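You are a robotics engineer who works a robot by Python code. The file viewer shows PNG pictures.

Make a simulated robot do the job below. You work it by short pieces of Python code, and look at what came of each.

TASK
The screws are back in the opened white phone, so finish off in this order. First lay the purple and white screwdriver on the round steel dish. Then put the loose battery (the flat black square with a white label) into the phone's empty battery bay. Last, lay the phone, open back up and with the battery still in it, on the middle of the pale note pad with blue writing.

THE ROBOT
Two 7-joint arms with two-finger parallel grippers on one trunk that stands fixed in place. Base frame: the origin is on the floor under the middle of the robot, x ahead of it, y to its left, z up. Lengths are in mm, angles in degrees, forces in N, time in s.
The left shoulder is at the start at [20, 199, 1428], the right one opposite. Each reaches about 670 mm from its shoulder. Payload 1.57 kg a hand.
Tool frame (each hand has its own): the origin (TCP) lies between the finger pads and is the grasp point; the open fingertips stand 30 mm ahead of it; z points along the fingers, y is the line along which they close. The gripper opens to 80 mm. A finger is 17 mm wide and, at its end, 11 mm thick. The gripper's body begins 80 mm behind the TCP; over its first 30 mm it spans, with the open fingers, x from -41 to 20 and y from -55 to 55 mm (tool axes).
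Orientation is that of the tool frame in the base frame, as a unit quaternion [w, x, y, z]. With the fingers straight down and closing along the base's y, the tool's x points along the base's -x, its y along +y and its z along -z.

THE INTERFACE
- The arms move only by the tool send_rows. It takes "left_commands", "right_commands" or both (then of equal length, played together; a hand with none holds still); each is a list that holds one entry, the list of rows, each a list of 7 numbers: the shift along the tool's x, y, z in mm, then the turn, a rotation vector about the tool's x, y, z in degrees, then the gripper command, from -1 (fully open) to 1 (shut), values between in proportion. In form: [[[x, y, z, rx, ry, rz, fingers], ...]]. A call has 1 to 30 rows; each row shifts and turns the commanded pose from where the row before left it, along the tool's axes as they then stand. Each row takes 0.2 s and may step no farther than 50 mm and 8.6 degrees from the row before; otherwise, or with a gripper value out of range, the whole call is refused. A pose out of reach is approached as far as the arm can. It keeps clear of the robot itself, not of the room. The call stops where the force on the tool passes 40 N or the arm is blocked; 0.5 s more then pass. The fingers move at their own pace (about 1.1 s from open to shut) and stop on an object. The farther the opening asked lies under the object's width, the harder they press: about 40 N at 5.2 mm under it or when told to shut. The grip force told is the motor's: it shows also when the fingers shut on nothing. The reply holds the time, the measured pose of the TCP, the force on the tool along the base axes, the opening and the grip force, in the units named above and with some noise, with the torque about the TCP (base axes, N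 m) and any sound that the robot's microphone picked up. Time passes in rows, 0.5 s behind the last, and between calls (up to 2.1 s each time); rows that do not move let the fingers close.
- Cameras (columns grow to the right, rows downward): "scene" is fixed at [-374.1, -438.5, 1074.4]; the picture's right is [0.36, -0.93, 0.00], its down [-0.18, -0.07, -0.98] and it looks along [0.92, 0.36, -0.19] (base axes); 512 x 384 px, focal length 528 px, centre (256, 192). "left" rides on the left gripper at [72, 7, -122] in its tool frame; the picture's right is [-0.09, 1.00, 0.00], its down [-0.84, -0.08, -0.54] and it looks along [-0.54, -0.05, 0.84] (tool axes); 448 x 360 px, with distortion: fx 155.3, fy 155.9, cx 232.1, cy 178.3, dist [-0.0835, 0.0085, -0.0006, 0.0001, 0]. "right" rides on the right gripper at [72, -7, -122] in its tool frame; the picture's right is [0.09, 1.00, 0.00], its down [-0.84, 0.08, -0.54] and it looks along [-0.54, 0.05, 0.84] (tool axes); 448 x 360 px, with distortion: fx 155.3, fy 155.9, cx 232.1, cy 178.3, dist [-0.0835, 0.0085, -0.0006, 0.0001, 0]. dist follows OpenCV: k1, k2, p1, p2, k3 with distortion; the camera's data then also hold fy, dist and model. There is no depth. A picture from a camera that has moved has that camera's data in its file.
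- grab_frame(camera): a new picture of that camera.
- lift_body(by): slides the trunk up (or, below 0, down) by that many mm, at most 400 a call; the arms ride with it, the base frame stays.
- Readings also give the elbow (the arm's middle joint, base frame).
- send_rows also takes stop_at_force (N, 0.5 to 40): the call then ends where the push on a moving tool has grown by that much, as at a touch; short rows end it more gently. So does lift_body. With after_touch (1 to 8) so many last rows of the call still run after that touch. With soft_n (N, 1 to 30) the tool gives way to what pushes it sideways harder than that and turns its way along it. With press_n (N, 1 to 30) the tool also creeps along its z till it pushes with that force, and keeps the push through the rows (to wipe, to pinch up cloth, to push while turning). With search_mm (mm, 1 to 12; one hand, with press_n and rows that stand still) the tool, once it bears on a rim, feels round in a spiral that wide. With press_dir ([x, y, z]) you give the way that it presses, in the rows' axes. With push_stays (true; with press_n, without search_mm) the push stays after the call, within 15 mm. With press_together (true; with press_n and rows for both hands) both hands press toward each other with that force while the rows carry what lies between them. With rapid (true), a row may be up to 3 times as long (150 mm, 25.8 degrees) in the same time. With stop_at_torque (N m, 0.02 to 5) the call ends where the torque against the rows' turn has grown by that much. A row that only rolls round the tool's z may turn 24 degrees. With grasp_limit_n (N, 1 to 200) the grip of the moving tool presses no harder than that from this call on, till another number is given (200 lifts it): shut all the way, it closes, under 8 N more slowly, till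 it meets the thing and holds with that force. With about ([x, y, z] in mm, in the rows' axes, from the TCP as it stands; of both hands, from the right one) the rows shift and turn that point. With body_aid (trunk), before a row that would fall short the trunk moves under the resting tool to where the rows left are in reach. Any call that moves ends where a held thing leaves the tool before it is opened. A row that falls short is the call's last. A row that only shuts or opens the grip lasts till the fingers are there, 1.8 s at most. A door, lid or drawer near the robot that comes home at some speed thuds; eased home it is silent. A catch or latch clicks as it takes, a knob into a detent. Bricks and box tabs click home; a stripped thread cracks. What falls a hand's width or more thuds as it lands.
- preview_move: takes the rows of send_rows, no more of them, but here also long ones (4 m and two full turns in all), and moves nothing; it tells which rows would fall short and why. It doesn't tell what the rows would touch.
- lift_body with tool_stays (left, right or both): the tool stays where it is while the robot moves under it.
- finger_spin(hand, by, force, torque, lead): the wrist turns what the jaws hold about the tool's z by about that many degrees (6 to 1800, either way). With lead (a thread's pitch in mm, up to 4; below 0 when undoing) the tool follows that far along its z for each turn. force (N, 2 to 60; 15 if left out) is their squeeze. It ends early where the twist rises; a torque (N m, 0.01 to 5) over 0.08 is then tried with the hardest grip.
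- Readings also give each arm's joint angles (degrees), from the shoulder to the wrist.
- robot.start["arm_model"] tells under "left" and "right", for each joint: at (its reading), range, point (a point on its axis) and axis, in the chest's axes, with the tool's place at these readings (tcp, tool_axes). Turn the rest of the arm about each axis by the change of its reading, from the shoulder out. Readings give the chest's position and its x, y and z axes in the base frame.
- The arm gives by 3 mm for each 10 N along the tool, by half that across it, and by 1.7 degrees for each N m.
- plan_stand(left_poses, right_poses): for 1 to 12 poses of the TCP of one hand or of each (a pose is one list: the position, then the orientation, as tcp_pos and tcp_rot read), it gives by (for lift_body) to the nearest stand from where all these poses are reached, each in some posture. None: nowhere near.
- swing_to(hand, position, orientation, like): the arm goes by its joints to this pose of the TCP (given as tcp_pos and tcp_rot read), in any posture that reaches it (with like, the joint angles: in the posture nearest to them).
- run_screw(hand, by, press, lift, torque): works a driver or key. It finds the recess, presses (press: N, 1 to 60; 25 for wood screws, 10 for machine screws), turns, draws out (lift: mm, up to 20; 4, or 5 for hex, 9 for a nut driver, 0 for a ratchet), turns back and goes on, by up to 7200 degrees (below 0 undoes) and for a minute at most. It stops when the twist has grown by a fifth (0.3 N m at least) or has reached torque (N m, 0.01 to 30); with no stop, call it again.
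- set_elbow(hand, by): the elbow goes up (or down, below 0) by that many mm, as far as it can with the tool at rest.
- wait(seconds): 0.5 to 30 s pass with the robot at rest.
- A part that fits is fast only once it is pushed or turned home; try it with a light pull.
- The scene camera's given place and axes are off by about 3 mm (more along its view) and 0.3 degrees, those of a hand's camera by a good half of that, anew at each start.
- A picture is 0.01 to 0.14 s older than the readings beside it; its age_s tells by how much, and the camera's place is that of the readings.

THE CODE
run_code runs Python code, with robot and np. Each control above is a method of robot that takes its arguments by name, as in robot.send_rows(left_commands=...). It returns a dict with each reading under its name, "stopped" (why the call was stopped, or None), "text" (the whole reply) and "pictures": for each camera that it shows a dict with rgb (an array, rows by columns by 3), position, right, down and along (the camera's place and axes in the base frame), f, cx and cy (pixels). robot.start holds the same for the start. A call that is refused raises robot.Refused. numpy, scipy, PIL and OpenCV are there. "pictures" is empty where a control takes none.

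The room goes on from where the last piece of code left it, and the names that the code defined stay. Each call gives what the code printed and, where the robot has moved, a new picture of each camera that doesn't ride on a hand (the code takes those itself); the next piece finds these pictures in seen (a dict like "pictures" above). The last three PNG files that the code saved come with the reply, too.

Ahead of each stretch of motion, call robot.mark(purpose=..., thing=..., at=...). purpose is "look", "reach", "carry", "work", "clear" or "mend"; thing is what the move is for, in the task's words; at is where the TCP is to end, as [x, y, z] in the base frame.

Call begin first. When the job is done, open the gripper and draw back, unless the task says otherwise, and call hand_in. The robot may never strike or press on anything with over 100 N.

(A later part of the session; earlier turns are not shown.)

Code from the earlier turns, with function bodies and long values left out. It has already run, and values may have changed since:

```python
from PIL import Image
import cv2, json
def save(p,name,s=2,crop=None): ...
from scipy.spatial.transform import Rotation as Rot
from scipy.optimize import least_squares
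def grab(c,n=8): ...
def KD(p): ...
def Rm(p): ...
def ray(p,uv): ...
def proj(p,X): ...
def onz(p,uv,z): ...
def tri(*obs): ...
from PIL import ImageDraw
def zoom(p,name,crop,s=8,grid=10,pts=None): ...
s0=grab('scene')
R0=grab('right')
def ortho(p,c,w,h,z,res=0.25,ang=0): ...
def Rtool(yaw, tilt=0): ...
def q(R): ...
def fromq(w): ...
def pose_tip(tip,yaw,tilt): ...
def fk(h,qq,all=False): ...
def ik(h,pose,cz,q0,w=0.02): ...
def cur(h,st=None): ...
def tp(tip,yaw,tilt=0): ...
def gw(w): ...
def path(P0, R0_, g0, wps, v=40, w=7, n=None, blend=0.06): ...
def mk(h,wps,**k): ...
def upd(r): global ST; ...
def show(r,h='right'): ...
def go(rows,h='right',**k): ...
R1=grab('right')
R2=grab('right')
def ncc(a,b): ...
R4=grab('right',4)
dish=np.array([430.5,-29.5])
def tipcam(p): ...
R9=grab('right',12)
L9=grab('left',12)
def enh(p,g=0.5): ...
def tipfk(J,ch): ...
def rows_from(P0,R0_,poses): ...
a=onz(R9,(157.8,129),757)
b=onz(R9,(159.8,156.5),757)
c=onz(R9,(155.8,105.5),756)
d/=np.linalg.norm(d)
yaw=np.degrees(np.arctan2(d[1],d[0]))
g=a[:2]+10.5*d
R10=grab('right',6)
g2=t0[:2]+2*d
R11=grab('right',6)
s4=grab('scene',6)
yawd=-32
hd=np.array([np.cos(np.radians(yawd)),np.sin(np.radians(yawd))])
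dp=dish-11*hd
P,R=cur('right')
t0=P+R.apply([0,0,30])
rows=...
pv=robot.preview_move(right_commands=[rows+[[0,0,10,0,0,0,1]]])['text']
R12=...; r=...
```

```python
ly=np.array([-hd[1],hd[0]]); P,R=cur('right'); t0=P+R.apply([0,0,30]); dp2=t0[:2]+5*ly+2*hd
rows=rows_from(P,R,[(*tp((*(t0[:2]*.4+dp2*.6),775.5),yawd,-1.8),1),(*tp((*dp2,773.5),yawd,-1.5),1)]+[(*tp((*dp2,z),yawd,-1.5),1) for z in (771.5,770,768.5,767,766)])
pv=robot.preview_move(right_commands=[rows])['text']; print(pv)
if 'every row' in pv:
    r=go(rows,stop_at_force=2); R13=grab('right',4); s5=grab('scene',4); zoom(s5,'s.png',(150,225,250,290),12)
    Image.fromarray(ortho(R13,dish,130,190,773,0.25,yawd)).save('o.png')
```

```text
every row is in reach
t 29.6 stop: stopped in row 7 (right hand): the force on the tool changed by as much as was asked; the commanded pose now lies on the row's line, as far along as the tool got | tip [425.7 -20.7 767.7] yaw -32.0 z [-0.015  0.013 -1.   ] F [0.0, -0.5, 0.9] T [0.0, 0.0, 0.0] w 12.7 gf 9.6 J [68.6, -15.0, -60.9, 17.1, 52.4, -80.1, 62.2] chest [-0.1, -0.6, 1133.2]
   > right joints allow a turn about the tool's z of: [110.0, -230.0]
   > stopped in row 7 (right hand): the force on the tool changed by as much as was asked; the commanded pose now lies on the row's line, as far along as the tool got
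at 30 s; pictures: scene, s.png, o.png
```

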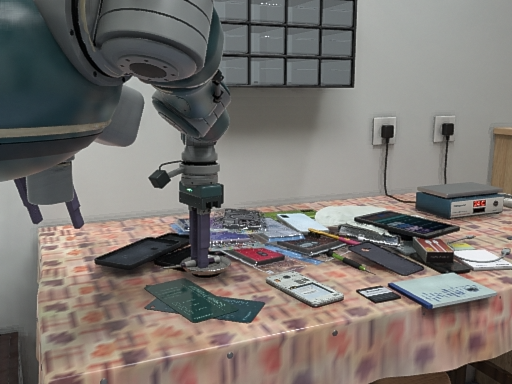

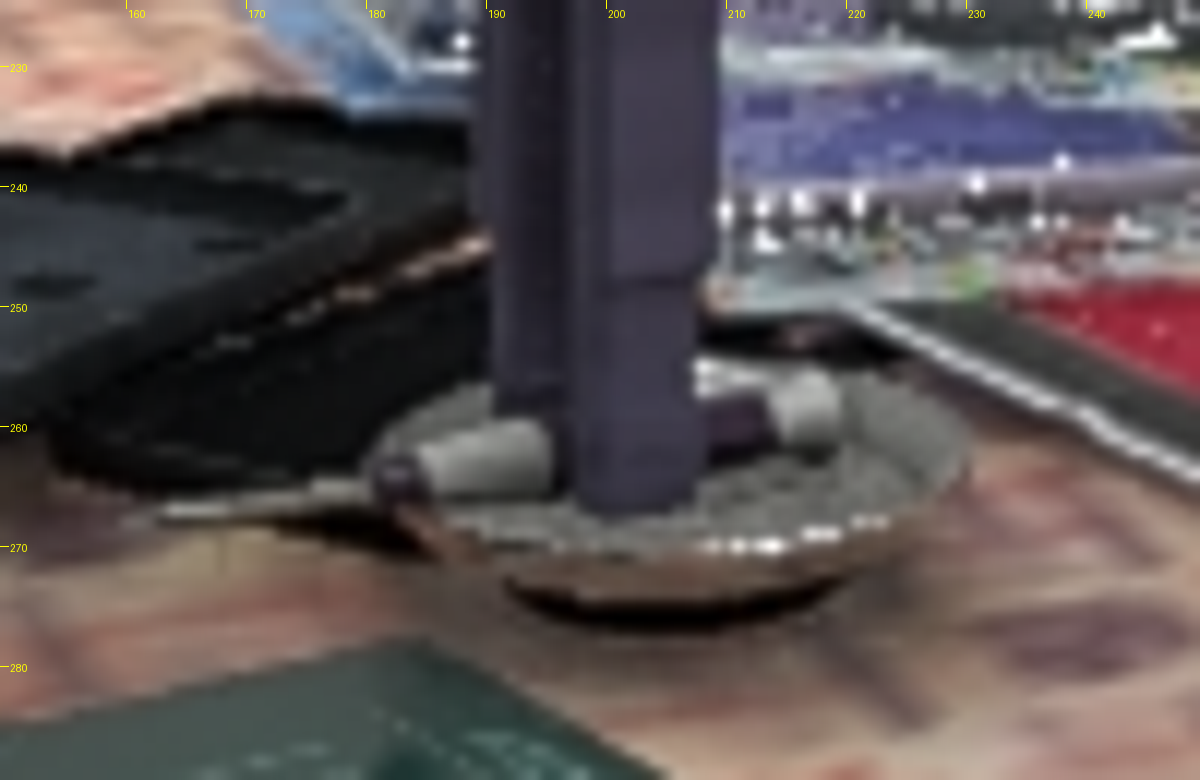

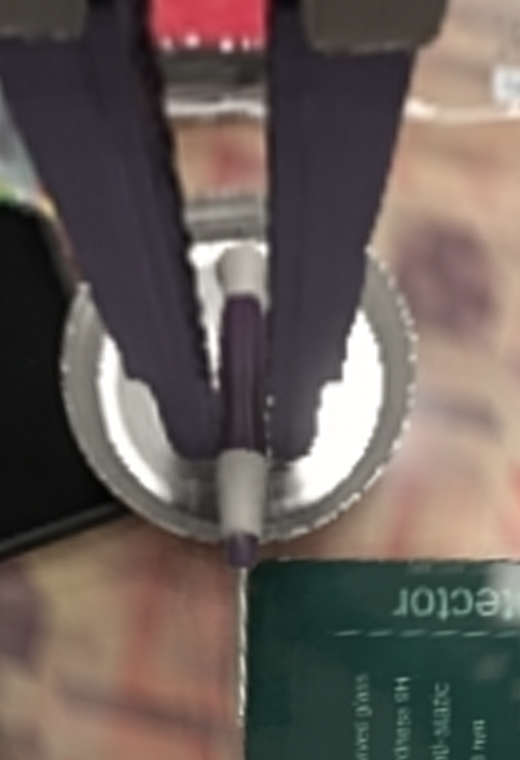

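```python
P,R=cur('right'); t0=P+R.apply([0,0,30])
robot.mark(purpose='clear',thing='purple and white screwdriver',at=[float(t0[0]),float(t0[1])-2,830.])
g26=round(gw(26),4)
rows=[[0,0,0,0,0,0,g26]]+rows_from(P,R,[(*tp((t0[0]-dx,t0[1]-dx,z),yawd,ti),g26) for dx,z,ti in ((0,772,-1.2),(0.5,783,-.5),(2,800,0))])
r=go(rows); s6=grab('scene',4); zoom(s6,'s.png',(150,225,250,290),12)
R14=grab('right',4); Image.fromarray(ortho(R14,dish,130,190,773,0.25,yawd)).save('o.png')
bat=np.array([438.5,-332.3])
rows=mk('right',[(*tp((415,-70,815),-35,0),gw(30)),(*tp((430,-290,808),-44,0),gw(62)),(*tp((*bat,785),-45,0),gw(62))],v=42)
pv=robot.preview_move(right_commands=[rows])['text']; print(pv,len(rows))
```

```text
t 31.4 stop: None | tip [424.  -24.8 799.6] yaw -32.3 z [-0.001 -0.002 -1.   ] F [0.5, 0.9, -0.6] T [0.03, 0.03, 0.0] w 25.6 gf 0.1 J [66.5, -5.7, -60.9, 41.1, 51.4, -91.1, 72.4] chest [-0.1, -0.5, 1133.2]
   > right joints allow a turn about the tool's z of: [110.0, -250.0]
every row is in reach 10
at 31 s; pictures: scene, s.png, o.png
```

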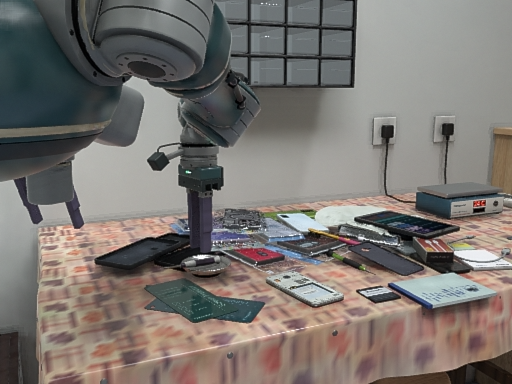

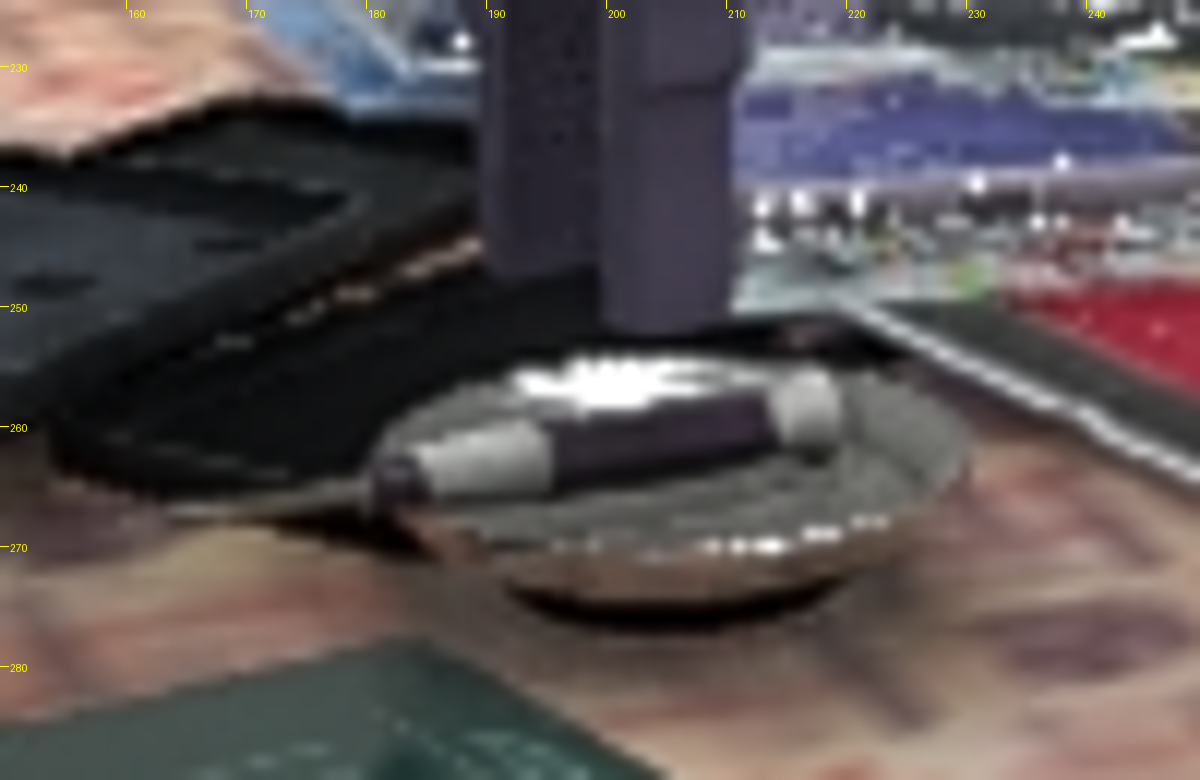

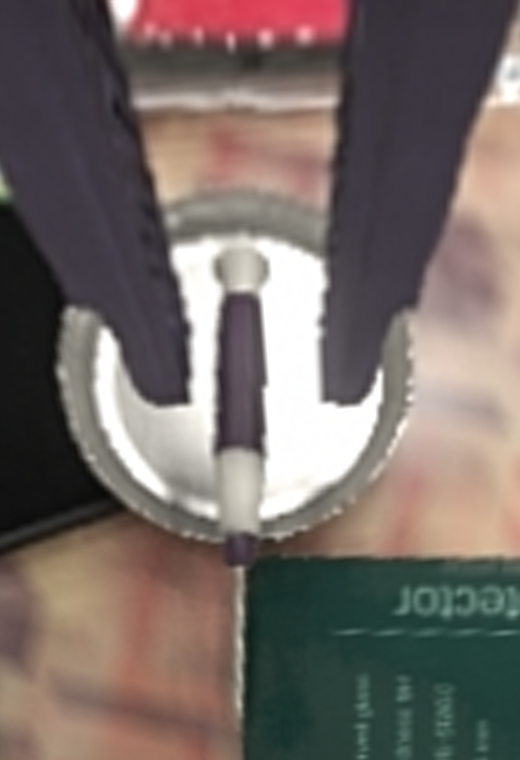

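```python
for x in rows[1:]: x[6]=round(gw(62),4)
rows[0][6]=g26
robot.mark(purpose='reach',thing='loose battery',at=[438.5,-332.3,780.5])
r=go(rows); R15=grab('right',16); s7=grab('scene',12); save(R15,'r.png',2.5)
print(tipcam(R15)[0],tipfk(r['right_joint angles'],r['chest position']))
Image.fromarray(ortho(R15,(415,-270),170,220,757,0.2,-45)).save('o.png')
```

```text
t 33.9 stop: None | tip [ 440.4 -330.4  785.7] yaw -44.6 z [ 0.003  0.001 -1.   ] F [0.7, 0.6, 0.2] T [-0.02, -0.01, 0.01] w 61.6 gf 0.0 J [63.7, 31.1, -50.5, 37.0, 57.2, -86.1, 43.7] chest [-0.3, -0.7, 1133.2]
   > right joints allow a turn about the tool's z of: [130.0, -210.0]
[ 440.04269452 -328.99782665  785.76000651] [ 439.5 -330.5  783.9]
at 34 s; pictures: scene, r.png, o.png
```

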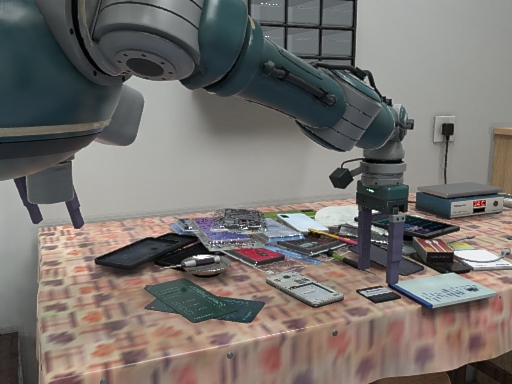

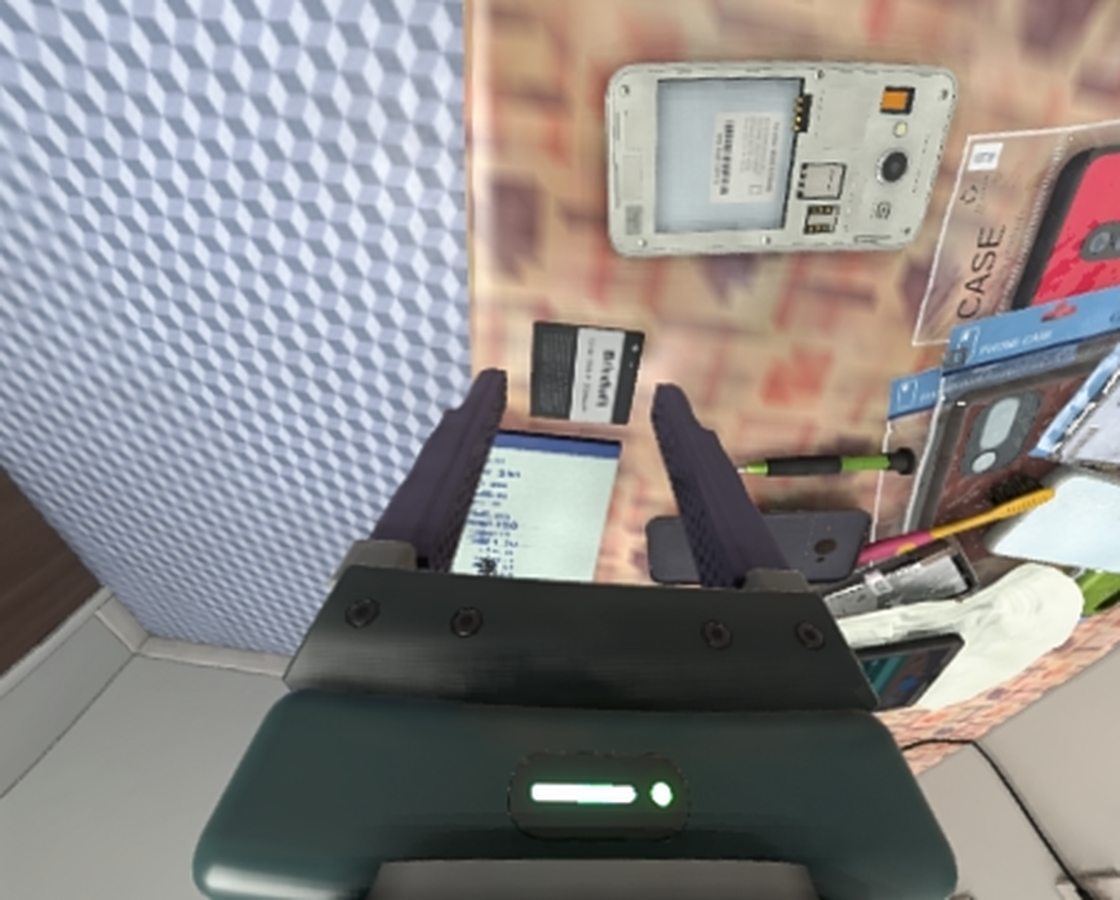

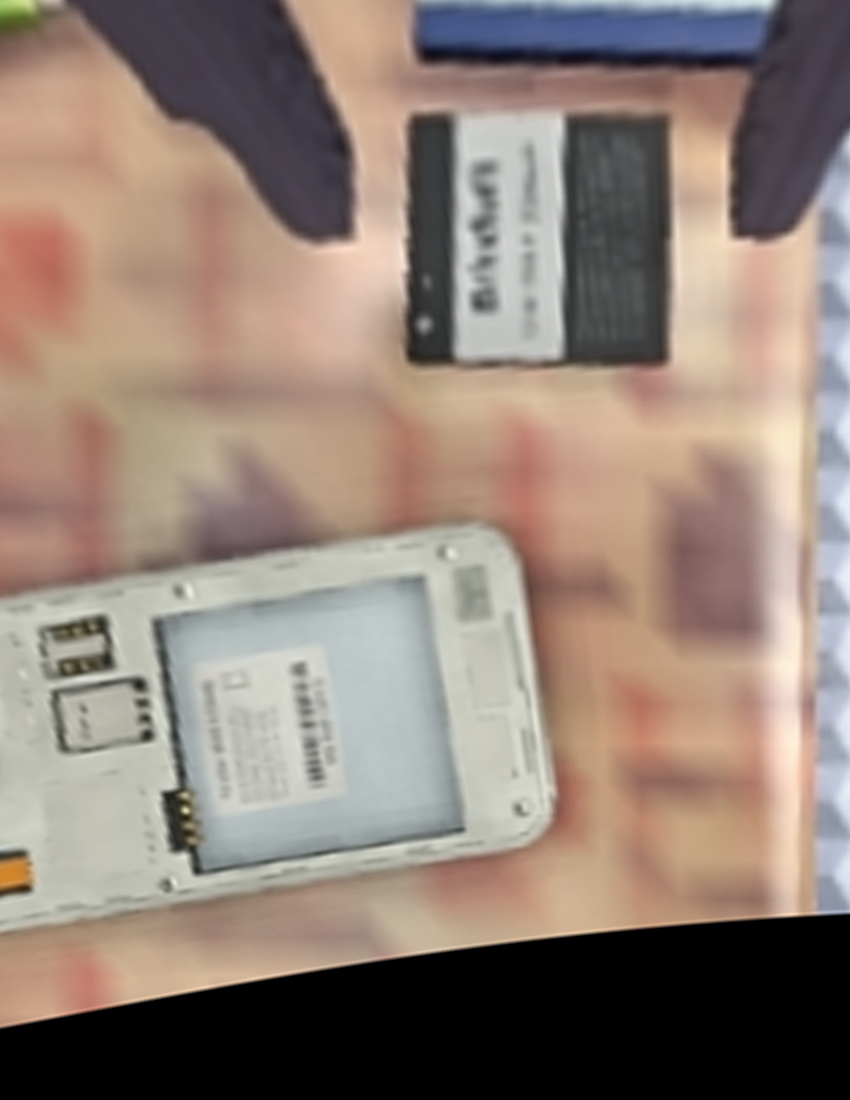

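```python
ZT=750.6
PICS={'R1':R1,'R2':R2,'R4':R4,'R9':R9,'R10':R10,'R12':R12,'R14':R14,'R15':R15,'R0':R0,'s':s7,'s0':s0}
def adj(p,x):
    # x: shift (camera axes, mm), turn (camera axes, deg)
    q_=dict(p); M=Rm(p); q_['position']=p['position']+M.T@x[:3]; M2=(M.T@Rot.from_rotvec(np.radians(x[3:])).as_matrix()).T
    q_['right'],q_['down'],q_['along']=M2; return q_
def gridxy(c,w,h,res,ang):
    a=np.radians(ang); ex=np.array([np.cos(a),np.sin(a)]); ey=np.array([-np.sin(a),np.cos(a)])
    return lambda u,v: np.array(c)-np.multiply.outer((np.asarray(v)+.5)*res-h/2,ex)-np.multiply.outer((np.asarray(u)+.5)*res-w/2,ey)
C0=(380,-220);W0,H0=330,520;f0=gridxy(C0,W0,H0,1,-45)
def cloth(p):
    im=ortho(p,C0,W0,H0,ZT,1,-45).astype(float); r_,g_,b_=im[...,0],im[...,1],im[...,2]
    m=(r_>g_+7)&(r_>b_+7)&(r_>70)&(g_>55)
    u,v=np.meshgrid(np.arange(W0),np.arange(H0)); XY=f0(u,v); m&=(XY[...,0]+XY[...,1]>45)
    d_=np.dstack([XY-p['position'][:2],np.full(u.shape,ZT-p['position'][2])])@Rm(p).T; m&=np.hypot(d_[...,0],d_[...,1])<1.5*d_[...,2]
    m=cv2.morphologyEx(m.astype(np.uint8),cv2.MORPH_CLOSE,np.ones((5,5)))
    f=np.log(im+10); f=np.dstack([f[...,0]-f[...,1],.5*f[...,1]]); f=cv2.GaussianBlur(f,(0,0),1.6)
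    return f.astype(np.float32),m,im
def matches(A,B,h=16,S=7):
    out=[]
    for v in range(h+S,H0-h-S,14):
        for u in range(h+S,W0-h-S,14):
            if A[1][v-h-3:v+h+4,u-h-3:u+h+4].mean()<.995 or B[1][v-h-3:v+h+4,u-h-3:u+h+4].mean()<.995: continue
            c=cv2.matchTemplate(B[0][v-h-S:v+h+S+1,u-h-S:u+h+S+1],A[0][v-h:v+h+1,u-h:u+h+1],cv2.TM_CCOEFF_NORMED)
            j,i=np.unravel_index(c.argmax(),c.shape)
            if c[j,i]<.93 or min(i,j)<1 or max(i,j)>2*S-1: continue
            gx=(c[j,i+1]-c[j,i-1])/2;gy=(c[j+1,i]-c[j-1,i])/2
            Hs=-np.array([[c[j,i+1]+c[j,i-1]-2*c[j,i],(c[j+1,i+1]+c[j-1,i-1]-c[j+1,i-1]-c[j-1,i+1])/4],[0,c[j+1,i]+c[j-1,i]-2*c[j,i]]]);Hs[1,0]=Hs[0,1]
            if np.linalg.eigvalsh(Hs)[0]<.004: continue
            dd=np.linalg.solve(Hs,[gx,gy]); out.append((u,v,u+i-S+dd[0],v+j-S+dd[1]))
    return np.array(out)
def norm_pts(p,XY):
    c=(np.c_[XY,np.full(len(XY),ZT)]-p['position'])@Rm(p).T; return c/c[:,2:]
def back(p,n,z=None):
    d_=n@Rm(p); return p['position'][:2]+d_[:,:2]*(((ZT if z is None else z)-p['position'][2])/d_[:,2:])
def BA(PICS,iters=2):
    names=list(PICS); hn=[n for n in names if n[0]=='R']; x=np.zeros(12+6*len(hn))
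    def cams(x): return {n:(adj(PICS[n],x[:6]+x[12+6*hn.index(n):18+6*hn.index(n)]) if n[0]=='R' else adj(PICS[n],x[6:12])) for n in names}
    sig=np.r_[[1.8]*3,[.18]*3,[3,3,6],[.3]*3,np.tile([.6]*3+[.15]*3,len(hn))]
    for it in range(iters):
        cs=cams(x); F={n:cloth(cs[n]) for n in names}; obs=[]
        for i,a in enumerate(names):
            for b in names[i+1:]:
                if a[0]==b[0]=='s': continue
                m=matches(F[a],F[b])
                if len(m): obs.append((a,b,norm_pts(cs[a],f0(m[:,0],m[:,1])),norm_pts(cs[b],f0(m[:,2],m[:,3]))))
        def f(x):
            cs=cams(x); return np.r_[np.concatenate([((back(cs[a],na)-back(cs[b],nb))/(1.5 if 's' in a+b else .9)).ravel() for a,b,na,nb in obs]),x/sig]
        rr_=least_squares(f,x,loss='soft_l1'); x=rr_.x; print(len(rr_.fun),'rms',np.sqrt(np.mean(rr_.fun[:-len(x)]**2)).round(2))
    print('mount',x[:6].round(2),'scene',x[6:12].round(2)); 
    for i,n in enumerate(hn): print(n,x[12+6*i:18+6*i].round(2),sum(len(o[2]) for o in obs if n in o[:2]))
    return cams(x),x
CS,xb=BA(PICS)
Image.fromarray(np.hstack([(lambda F:(F[2]*(.5+.5*F[1][...,None])).astype(np.uint8))(cloth(CS[n])) for n in ('R15','R14','R9','s')])).save('o.png')
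```

```text
1884 rms 0.3
2274 rms 0.3
mount [ 0.36 -0.65 -1.05 -0.13  0.16 -0.1 ] scene [-0.29 -0.99 -3.27 -0.11  0.05 -0.  ]
R1 [ 0.61 -0.16 -0.01 -0.02  0.08  0.04] 247
R2 [ 0.43 -0.04 -0.02  0.07  0.12  0.01] 251
R4 [ 0.12  0.24 -0.08 -0.04  0.05  0.01] 190
R9 [-0.16 -0.03 -1.31 -0.04 -0.22 -0.16] 101
R10 [ 0.12 -0.16 -0.19 -0.02  0.03  0.02] 110
R12 [-0.48  0.53  0.67  0.05 -0.02  0.04] 178
R14 [ 0.02 -0.52 -0.11  0.03 -0.02 -0.01] 183
R15 [-0.44  0.26  0.27 -0.02 -0.17 -0.07] 103
R0 [-0.1  -0.18  0.16 -0.1   0.23  0.01] 266
at 34 s; pictures: o.png
```

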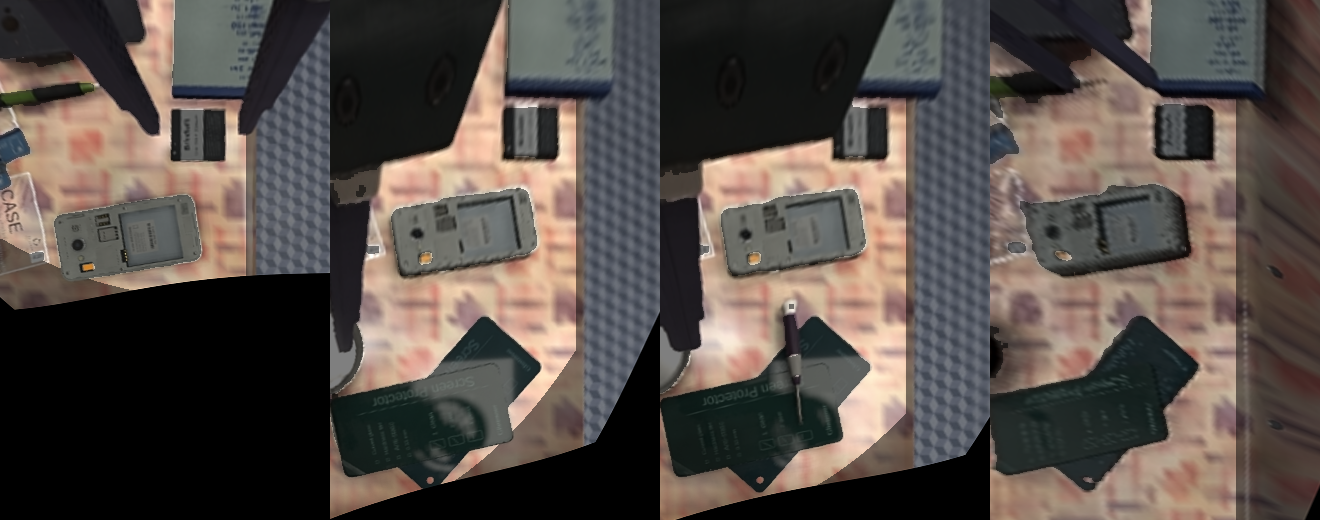

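```python
fo=gridxy((415,-270),170,220,0.2,-45)
def sweep(p1,p2,c,w,h,ang,zs):
    sc=[]
    for z in zs:
        a,b=[cv2.GaussianBlur(ortho(p,c,w,h,z,.4,ang).astype(float).mean(2),(0,0),2.5) for p in (p1,p2)]
        a=a-a.mean();b=b-b.mean(); sc.append((a*b).sum()/np.sqrt((a*a).sum()*(b*b).sum()))
    return float(zs[np.argmax(sc)].round(1)),round(max(sc),2)
zs=np.arange(750,766,.1)
c15=CS['R15']
items={'cam':(onz(c15,(357,60),760)[:2],20,44,-35.5),'sim':(onz(c15,(329,78),760)[:2],20,28,-35.5),'floor':(onz(c15,(296,63),755)[:2],28,30,-35.5),'bat':(onz(c15,(240,150),755)[:2],38,34,-45),'pad':(onz(c15,(200,200),757)[:2],30,40,-45)}
for k,(c,w,h,a) in items.items():
    print(k,c.round(1),[(n,sweep(c15,CS[n],c,w,h,a,zs)) for n in ('s0','R14','R12','R9','R2','R1')])
Image.fromarray(np.hstack([ortho(c15,(394,-238),80,80,760,0.125,-35.5),ortho(c15,(438.5,-332.3),80,80,755,0.125,-45)])).save('o.png')
Image.fromarray(np.hstack([ortho(CS['s0'],(394,-238),80,80,760,0.125,-35.5),ortho(CS['s0'],(438.5,-332.3),80,80,755,0.125,-45)])).save('o2.png')
Image.fromarray(np.hstack([ortho(CS['R14'],(394,-238),80,80,760,0.125,-35.5),ortho(CS['R14'],(438.5,-332.3),80,80,755,0.125,-45)])).save('o3.png')
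```

```text
cam [ 443.2 -173. ] [('s0', (759.3, np.float64(0.88))), ('R14', (759.6, np.float64(0.91))), ('R12', (759.5, np.float64(0.92))), ('R9', (759.4, np.float64(0.93))), ('R2', (759.5, np.float64(0.95))), ('R1', (759.1, np.float64(0.91)))]
sim [ 441.2 -203.7] [('s0', (758.8, np.float64(0.34))), ('R14', (758.7, np.float64(0.6))), ('R12', (758.9, np.float64(0.61))), ('R9', (758.7, np.float64(0.65))), ('R2', (765.9, np.float64(0.49))), ('R1', (758.6, np.float64(0.69)))]
floor [ 410.  -223.4] [('s0', (755.0, np.float64(0.85))), ('R14', (755.0, np.float64(0.94))), ('R12', (755.0, np.float64(0.94))), ('R9', (755.1, np.float64(0.93))), ('R2', (750.2, np.float64(0.24))), ('R1', (750.0, np.float64(-0.06)))]
bat [ 448.5 -323.8] [('s0', (754.7, np.float64(0.95))), ('R14', (754.7, np.float64(0.96))), ('R12', (754.4, np.float64(0.96))), ('R9', (754.7, np.float64(0.95))), ('R2', (754.5, np.float64(0.97))), ('R1', (755.0, np.float64(0.94)))]
pad [ 473.5 -420.7] [('s0', (756.4, np.float64(0.72))), ('R14', (757.0, np.float64(0.62))), ('R12', (756.6, np.float64(0.6))), ('R9', (757.0, np.float64(0.68))), ('R2', (759.4, np.float64(0.23))), ('R1', (760.5, np.float64(0.49)))]
at 34 s; pictures: o.png, o2.png, o3.png
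```

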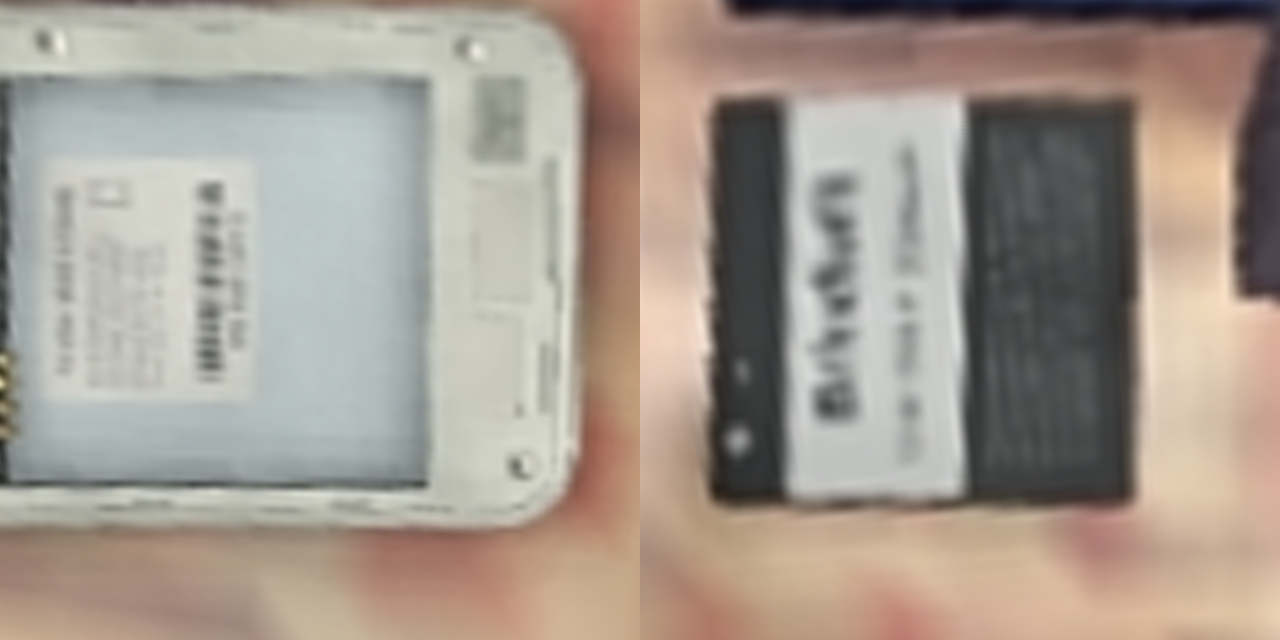

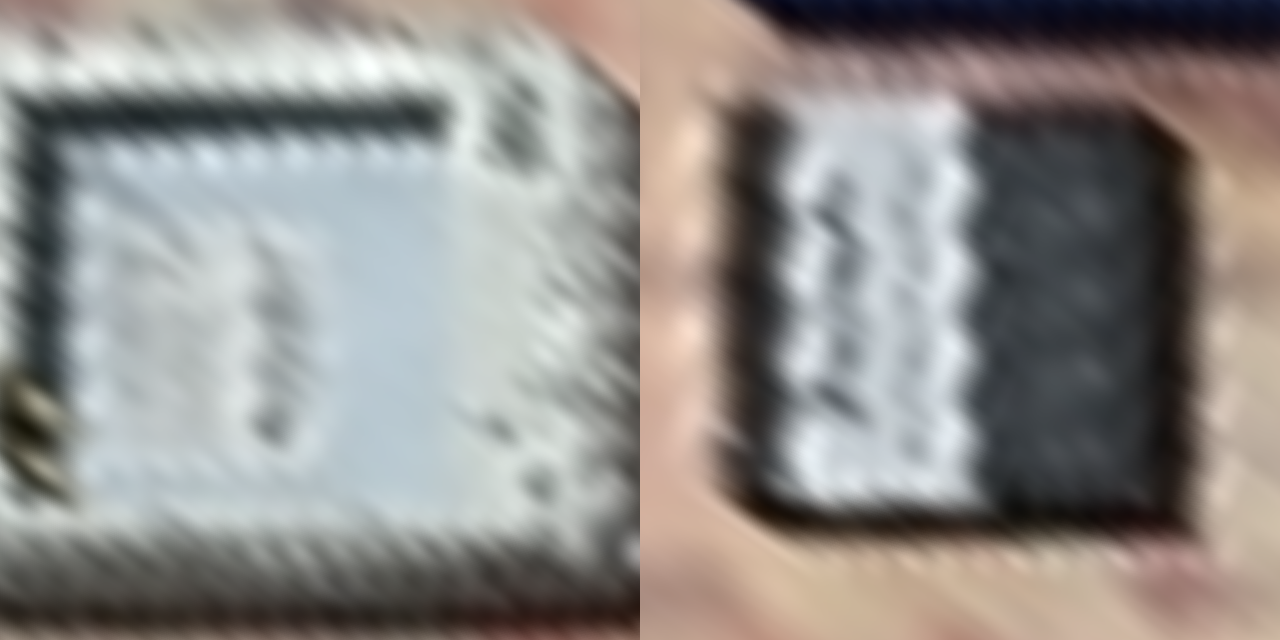

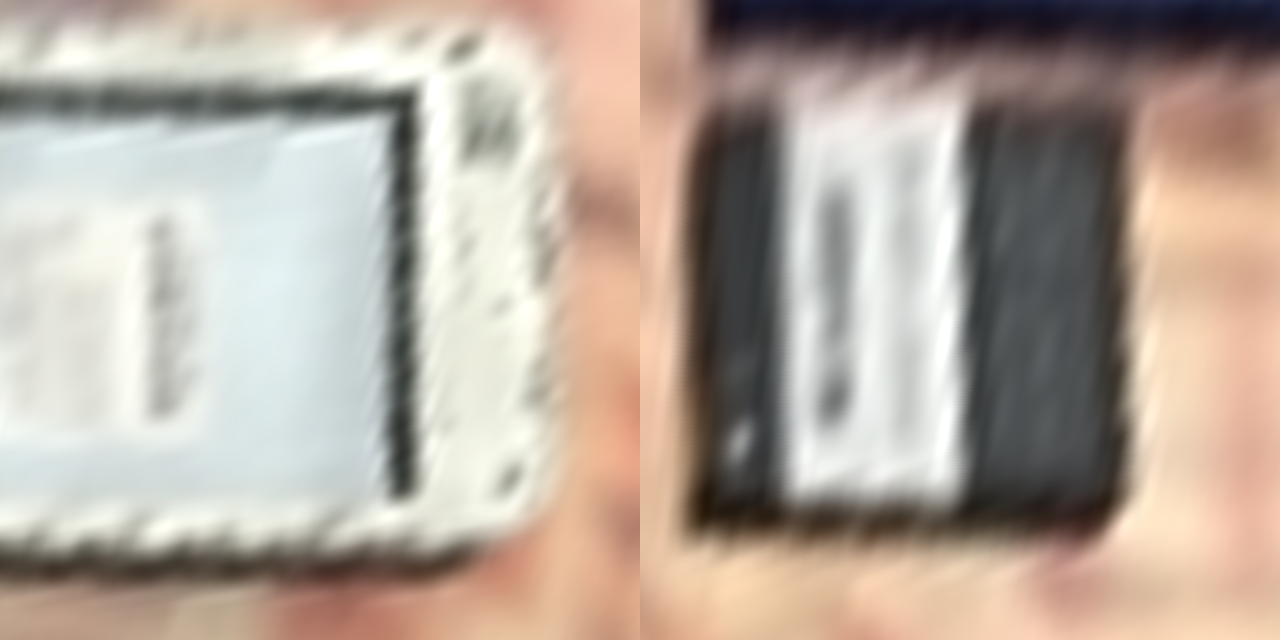

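```python
def pix_on_plane(p,z,c,ang):
    K,D=KD(p); h,w=p['rgb'].shape[:2]; u,v=np.meshgrid(np.arange(w),np.arange(h))
    n=cv2.undistortPointsIter(np.stack([u.ravel(),v.ravel()],1).astype(float)[:,None],K,D,None,None,(3,30,1e-8))[:,0]
    XY=back(p,np.c_[n,np.ones(len(n))],z)-np.array(c); a=np.radians(ang)
    return XY@[np.cos(a),np.sin(a)],XY@[-np.sin(a),np.cos(a)],p['rgb'].reshape(-1,3).astype(float)
def plot_prof(items,name):
    W,H=640,260; im=Image.new('RGB',(W*2,H*((len(items)+1)//2)),'white'); d=ImageDraw.Draw(im)
    for k,(t,s,val,lo,hi) in enumerate(items):
        ox,oy=(k%2)*W,(k//2)*H; d.text((ox+5,oy+2),t,fill='black')
        for x in range(int(np.ceil(lo)),int(hi)+1):
            X=ox+(x-lo)/(hi-lo)*(W-20); d.line([X,oy+12,X,oy+H-14],fill=(220,220,220)); d.text((X-6,oy+H-13),str(x),fill='black')
        for a,c in zip(s,val):
            X=ox+(a-lo)/(hi-lo)*(W-20)
            for j,col in ((0,'red'),(2,'blue')):
                Y=oy+H-15-c[j]/255*(H-30); d.ellipse([X-1,Y-1,X+1,Y+1],fill=col)
    im.save(name)
def rect_prof(p,z,c,ang,ha,hb,ra=(-18,18),rb=(-18,18),m=5,tag=''):
    a,b,val=pix_on_plane(p,z,c,ang); out=[]
    for t,s,o,e,rg in (('far (+a)',a,b,ha,rb),('near (-a)',a,b,-ha,rb),('top (+b)',b,a,hb,ra),('bottom (-b)',b,a,-hb,ra)):
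        k=(abs(s-e)<m)&(o>rg[0])&(o<rg[1]); out.append((tag+t,s[k],val[k],e-m,e+m))
    return out
bay=gridxy((394,-238),80,80,.125,-35.5)(213,281); print(bay)
Image.fromarray(ortho(c15,bay,100,80,759,0.1,-35.5)).save('o.png')
plot_prof(rect_prof(c15,759,bay,-35.5,26,27,ra=(-6,22),tag='bay ')+rect_prof(c15,754.7,(438.5,-332.3),-45,25,27,rb=(-22,-3),tag='bat '),'p.png')
```

```text
[ 405.64853903 -229.95672014]
at 34 s; pictures: o.png, p.png
```

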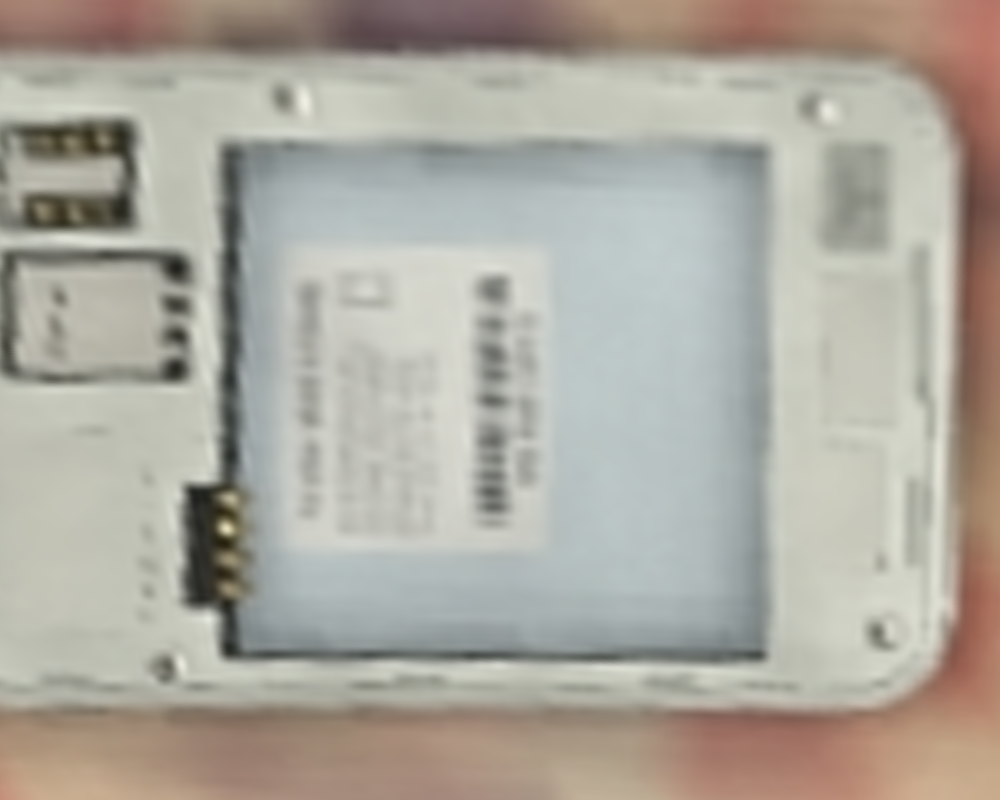

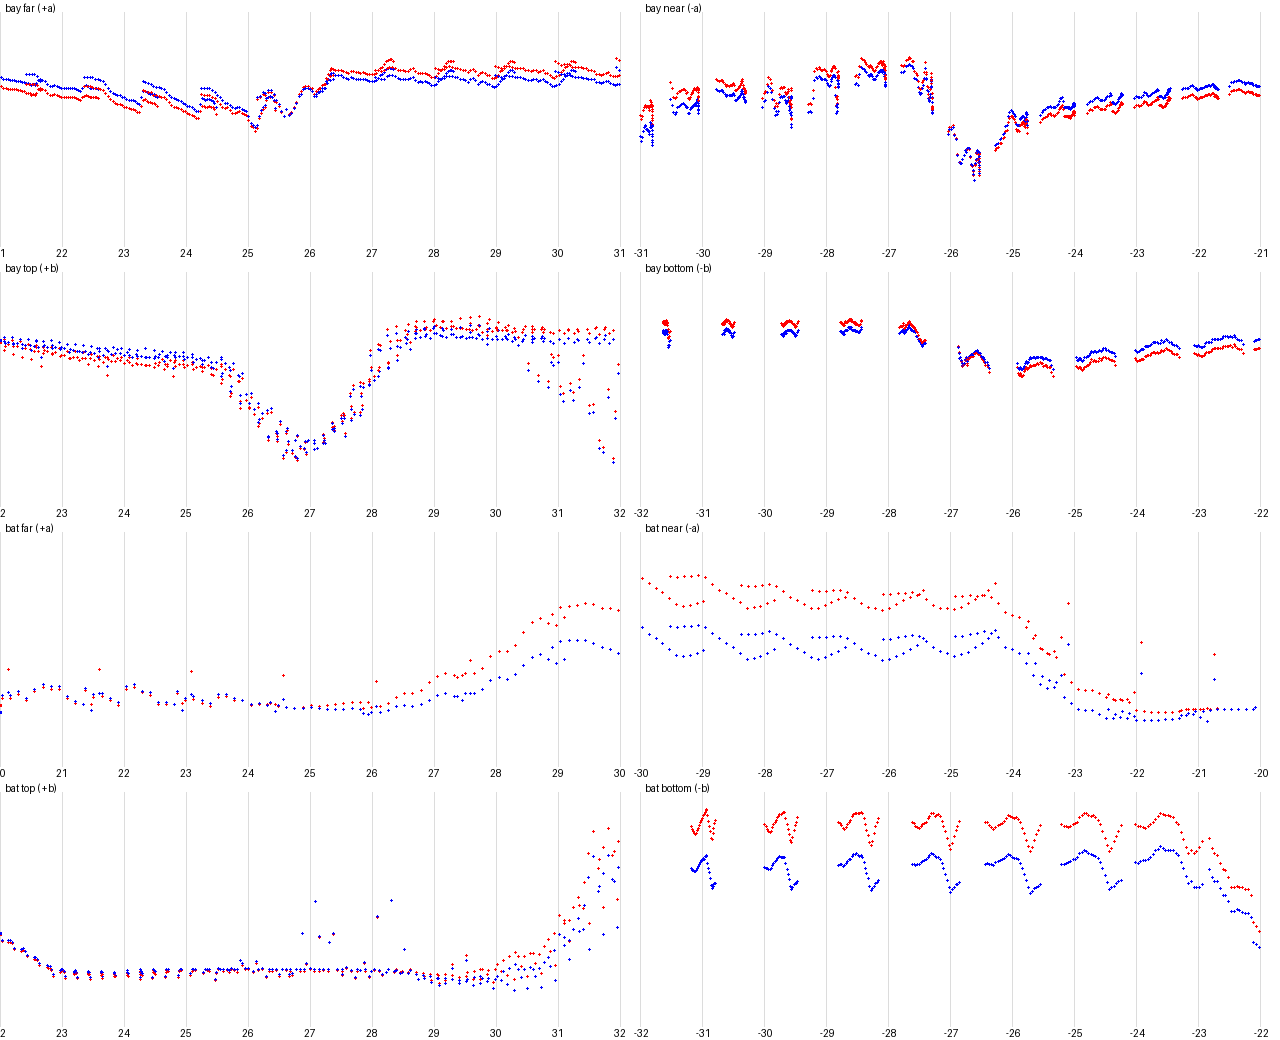

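```python
hn=[n for n in PICS if n[0]=='R']; i=hn.index('R15'); MOUNT=xb[:6].copy()
t15,Rt15=tipcam(adj(R15,xb[12+6*i:18+6*i])); print(t15,Rt15.as_matrix().round(4))
batc=np.array([443.66,-331.0]); byaw=-45.5
y_=Rt15.apply([0,1,0]); print('yaw',np.degrees(np.arctan2(-y_[0],y_[1])))
g62=round(gw(62),4)
P=t15-Rt15.apply([0,0,30]); 
rows=rows_from(P,Rt15,[(*tp((*(t15[:2]*.5+batc*.5),780),-45.1,0),g62)]+[(*tp((*batc,z),byaw,0),g62) for z in (773,766,760,756,754,752.5,751.5,750.5,749.5,748.5,747.5)])
pv=robot.preview_move(right_commands=[rows])['text']; print(pv)
if 'every row' in pv:
    r=go(rows,stop_at_force=3); print(tipfk(r['right_joint angles'],r['chest position']))
    R16=grab('right',12); s8=grab('scene',6); print(tipcam(R16)[0])
    Image.fromarray(ortho(adj(R16,MOUNT),batc,100,80,754.7,0.1,byaw)).save('o.png'); zoom(s8,'s.png',(340,265,420,315),14)
```

```text
[ 439.74865697 -330.00930046  785.69112297] [[-7.119e-01  7.023e-01  1.100e-03]
 [ 7.023e-01  7.119e-01 -3.000e-04]
 [-1.100e-03  5.000e-04 -1.000e+00]]
yaw -44.610924566030256
every row is in reach
t 35.6 stop: None | tip [ 439.9 -332.5  756.6] yaw -45.5 z [ 0.002  0.006 -1.   ] F [-0.3, -1.2, 0.3] T [0.04, -0.01, -0.01] w 61.6 gf 0.0 J [67.6, 21.7, -49.4, 13.0, 54.9, -76.5, 33.6] chest [0.5, -0.5, 1133.4]
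   > right hand out of reach, approached as far as the arm can: row 6 (row 6: the arm is stretched; short by 3.0 mm and 0.0 degrees)
   > right joints allow a turn about the tool's z of: [140.0, -210.0]
[ 441.5 -333.3  755.3]
[ 441.92009014 -330.88537729  754.63153922]
at 36 s; pictures: scene, o.png, s.png
```

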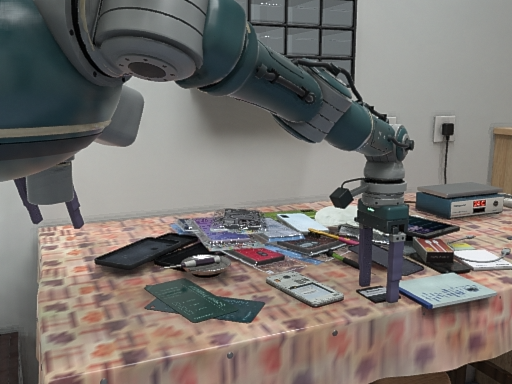

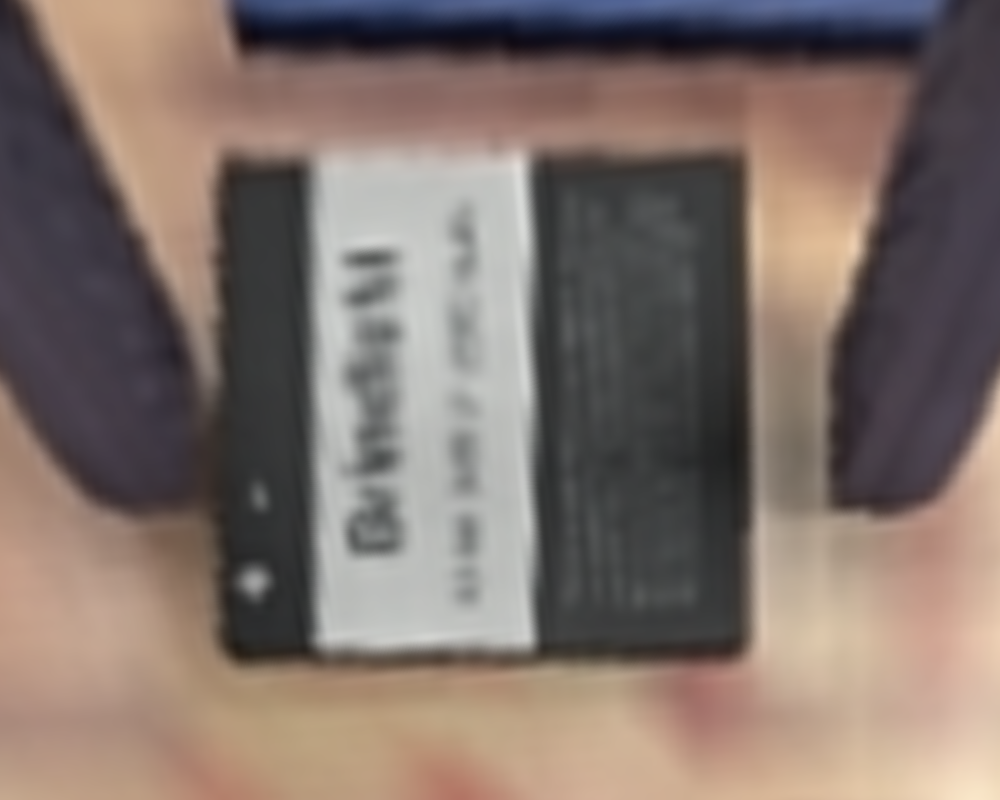

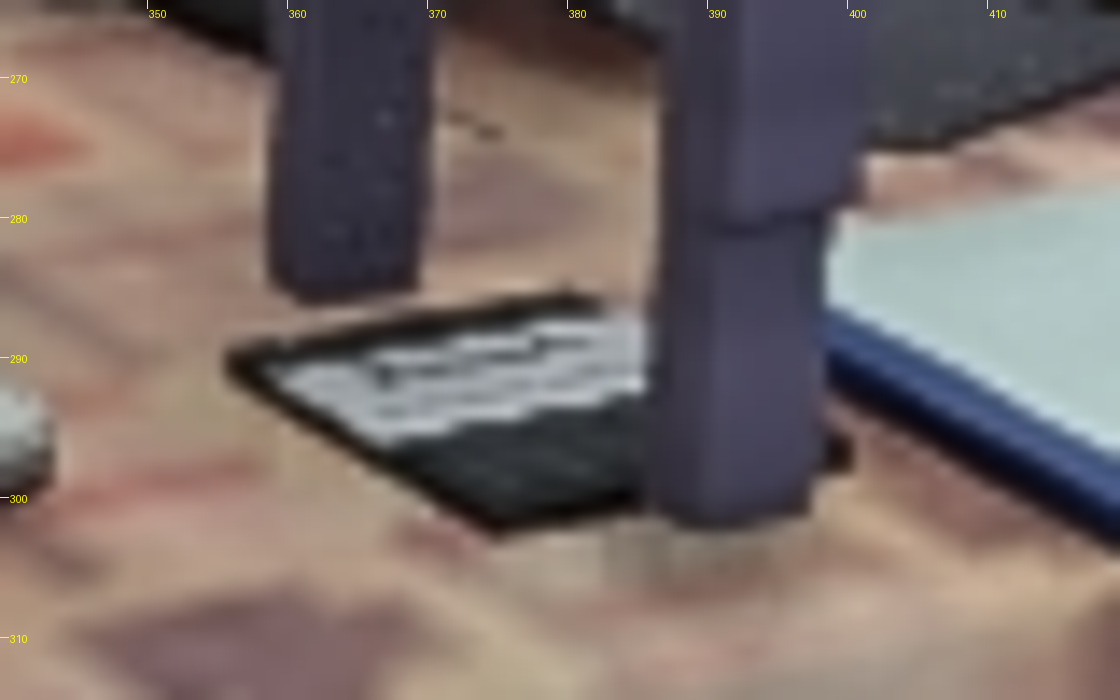

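```python
r=robot.lift_body(by=-40,tool_stays='right'); upd(r); show(r); show(r,'left'); print(tipfk(r['right_joint angles'],r['chest position']))
R17=grab('right',12); s8=grab('scene',6); print(tipcam(R17)[0])
Image.fromarray(ortho(adj(R17,MOUNT),batc,100,80,754.7,0.1,byaw)).save('o.png'); zoom(s8,'s.png',(340,265,420,315),14)
# register a picture to the tablecloth of the calibrated ones
REF={n:cloth(CS[n]) for n in ('R15','R14','R9','R2','R1')}
def reg(p,verbose=True):
    x=np.zeros(6); sig=np.array([.8]*3+[.2]*3)
    for it in range(2):
        c=adj(p,MOUNT+x); F=cloth(c); A=[];N=[]
        for n,Fr in REF.items():
            m=matches(Fr,F)
            if len(m): A.append(f0(m[:,0],m[:,1])); N.append(norm_pts(c,f0(m[:,2],m[:,3])))
        A=np.vstack(A);N=np.vstack(N)
        rr_=least_squares(lambda x:np.r_[((back(adj(p,MOUNT+x),N)-A)/.7).ravel(),x/sig],x,loss='soft_l1'); x=rr_.x
    t,Rt=tipcam(adj(p,x)); y_=Rt.apply([0,1,0])
    if verbose: print('reg n',len(A),'rms',(.7*np.sqrt(np.mean(rr_.fun[:-6]**2))).round(2),x.round(2),'tip',t.round(2),'yaw',np.degrees(np.arctan2(-y_[0],y_[1])).round(2),Rt.apply([0,0,1]).round(4))
    return adj(p,MOUNT+x),t,Rt
c16,_,_=reg(R16); c17,t17,Rt17=reg(R17)
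```

```text
t 37.5 stop: None | tip [ 440.8 -333.3  756.2] yaw -45.5 z [ 0.002  0.006 -1.   ] F [0.0, 0.1, -0.6] T [0.01, 0.02, -0.01] w 61.6 gf 0.0 J [65.1, 31.7, -51.2, 37.2, 58.0, -87.3, 44.6] chest [-0.4, 0.8, 1096.1]
t 37.5 stop: None | tip [340.9 210.2 802.5] yaw -0.4 z [ 0.343 -0.003 -0.939] F [0.0, 0.1, 0.4] T [0.02, -0.02, -0.03] w 80.2 gf 0.1 J [57.6, 61.9, -70.9, 128.2, 54.3, -82.4, 64.4] chest [-0.4, 0.8, 1096.1]
[ 440.6 -331.8  756.7]
[ 440.7773738  -332.58801626  756.30730502]
reg n 53 rms 0.16 [-1.03  0.01 -0.76 -0.04 -0.23 -0.02] tip [ 440.59 -331.99  755.32] yaw -45.6 [ 6.0e-04  1.2e-03 -1.0e+00]
reg n 54 rms 0.19 [ 0.61 -0.29  0.02 -0.01 -0.1  -0.03] tip [ 440.82 -332.2   756.14] yaw -45.49 [ 9.e-04  8.e-04 -1.e+00]
at 38 s; pictures: scene, o.png, s.png
```

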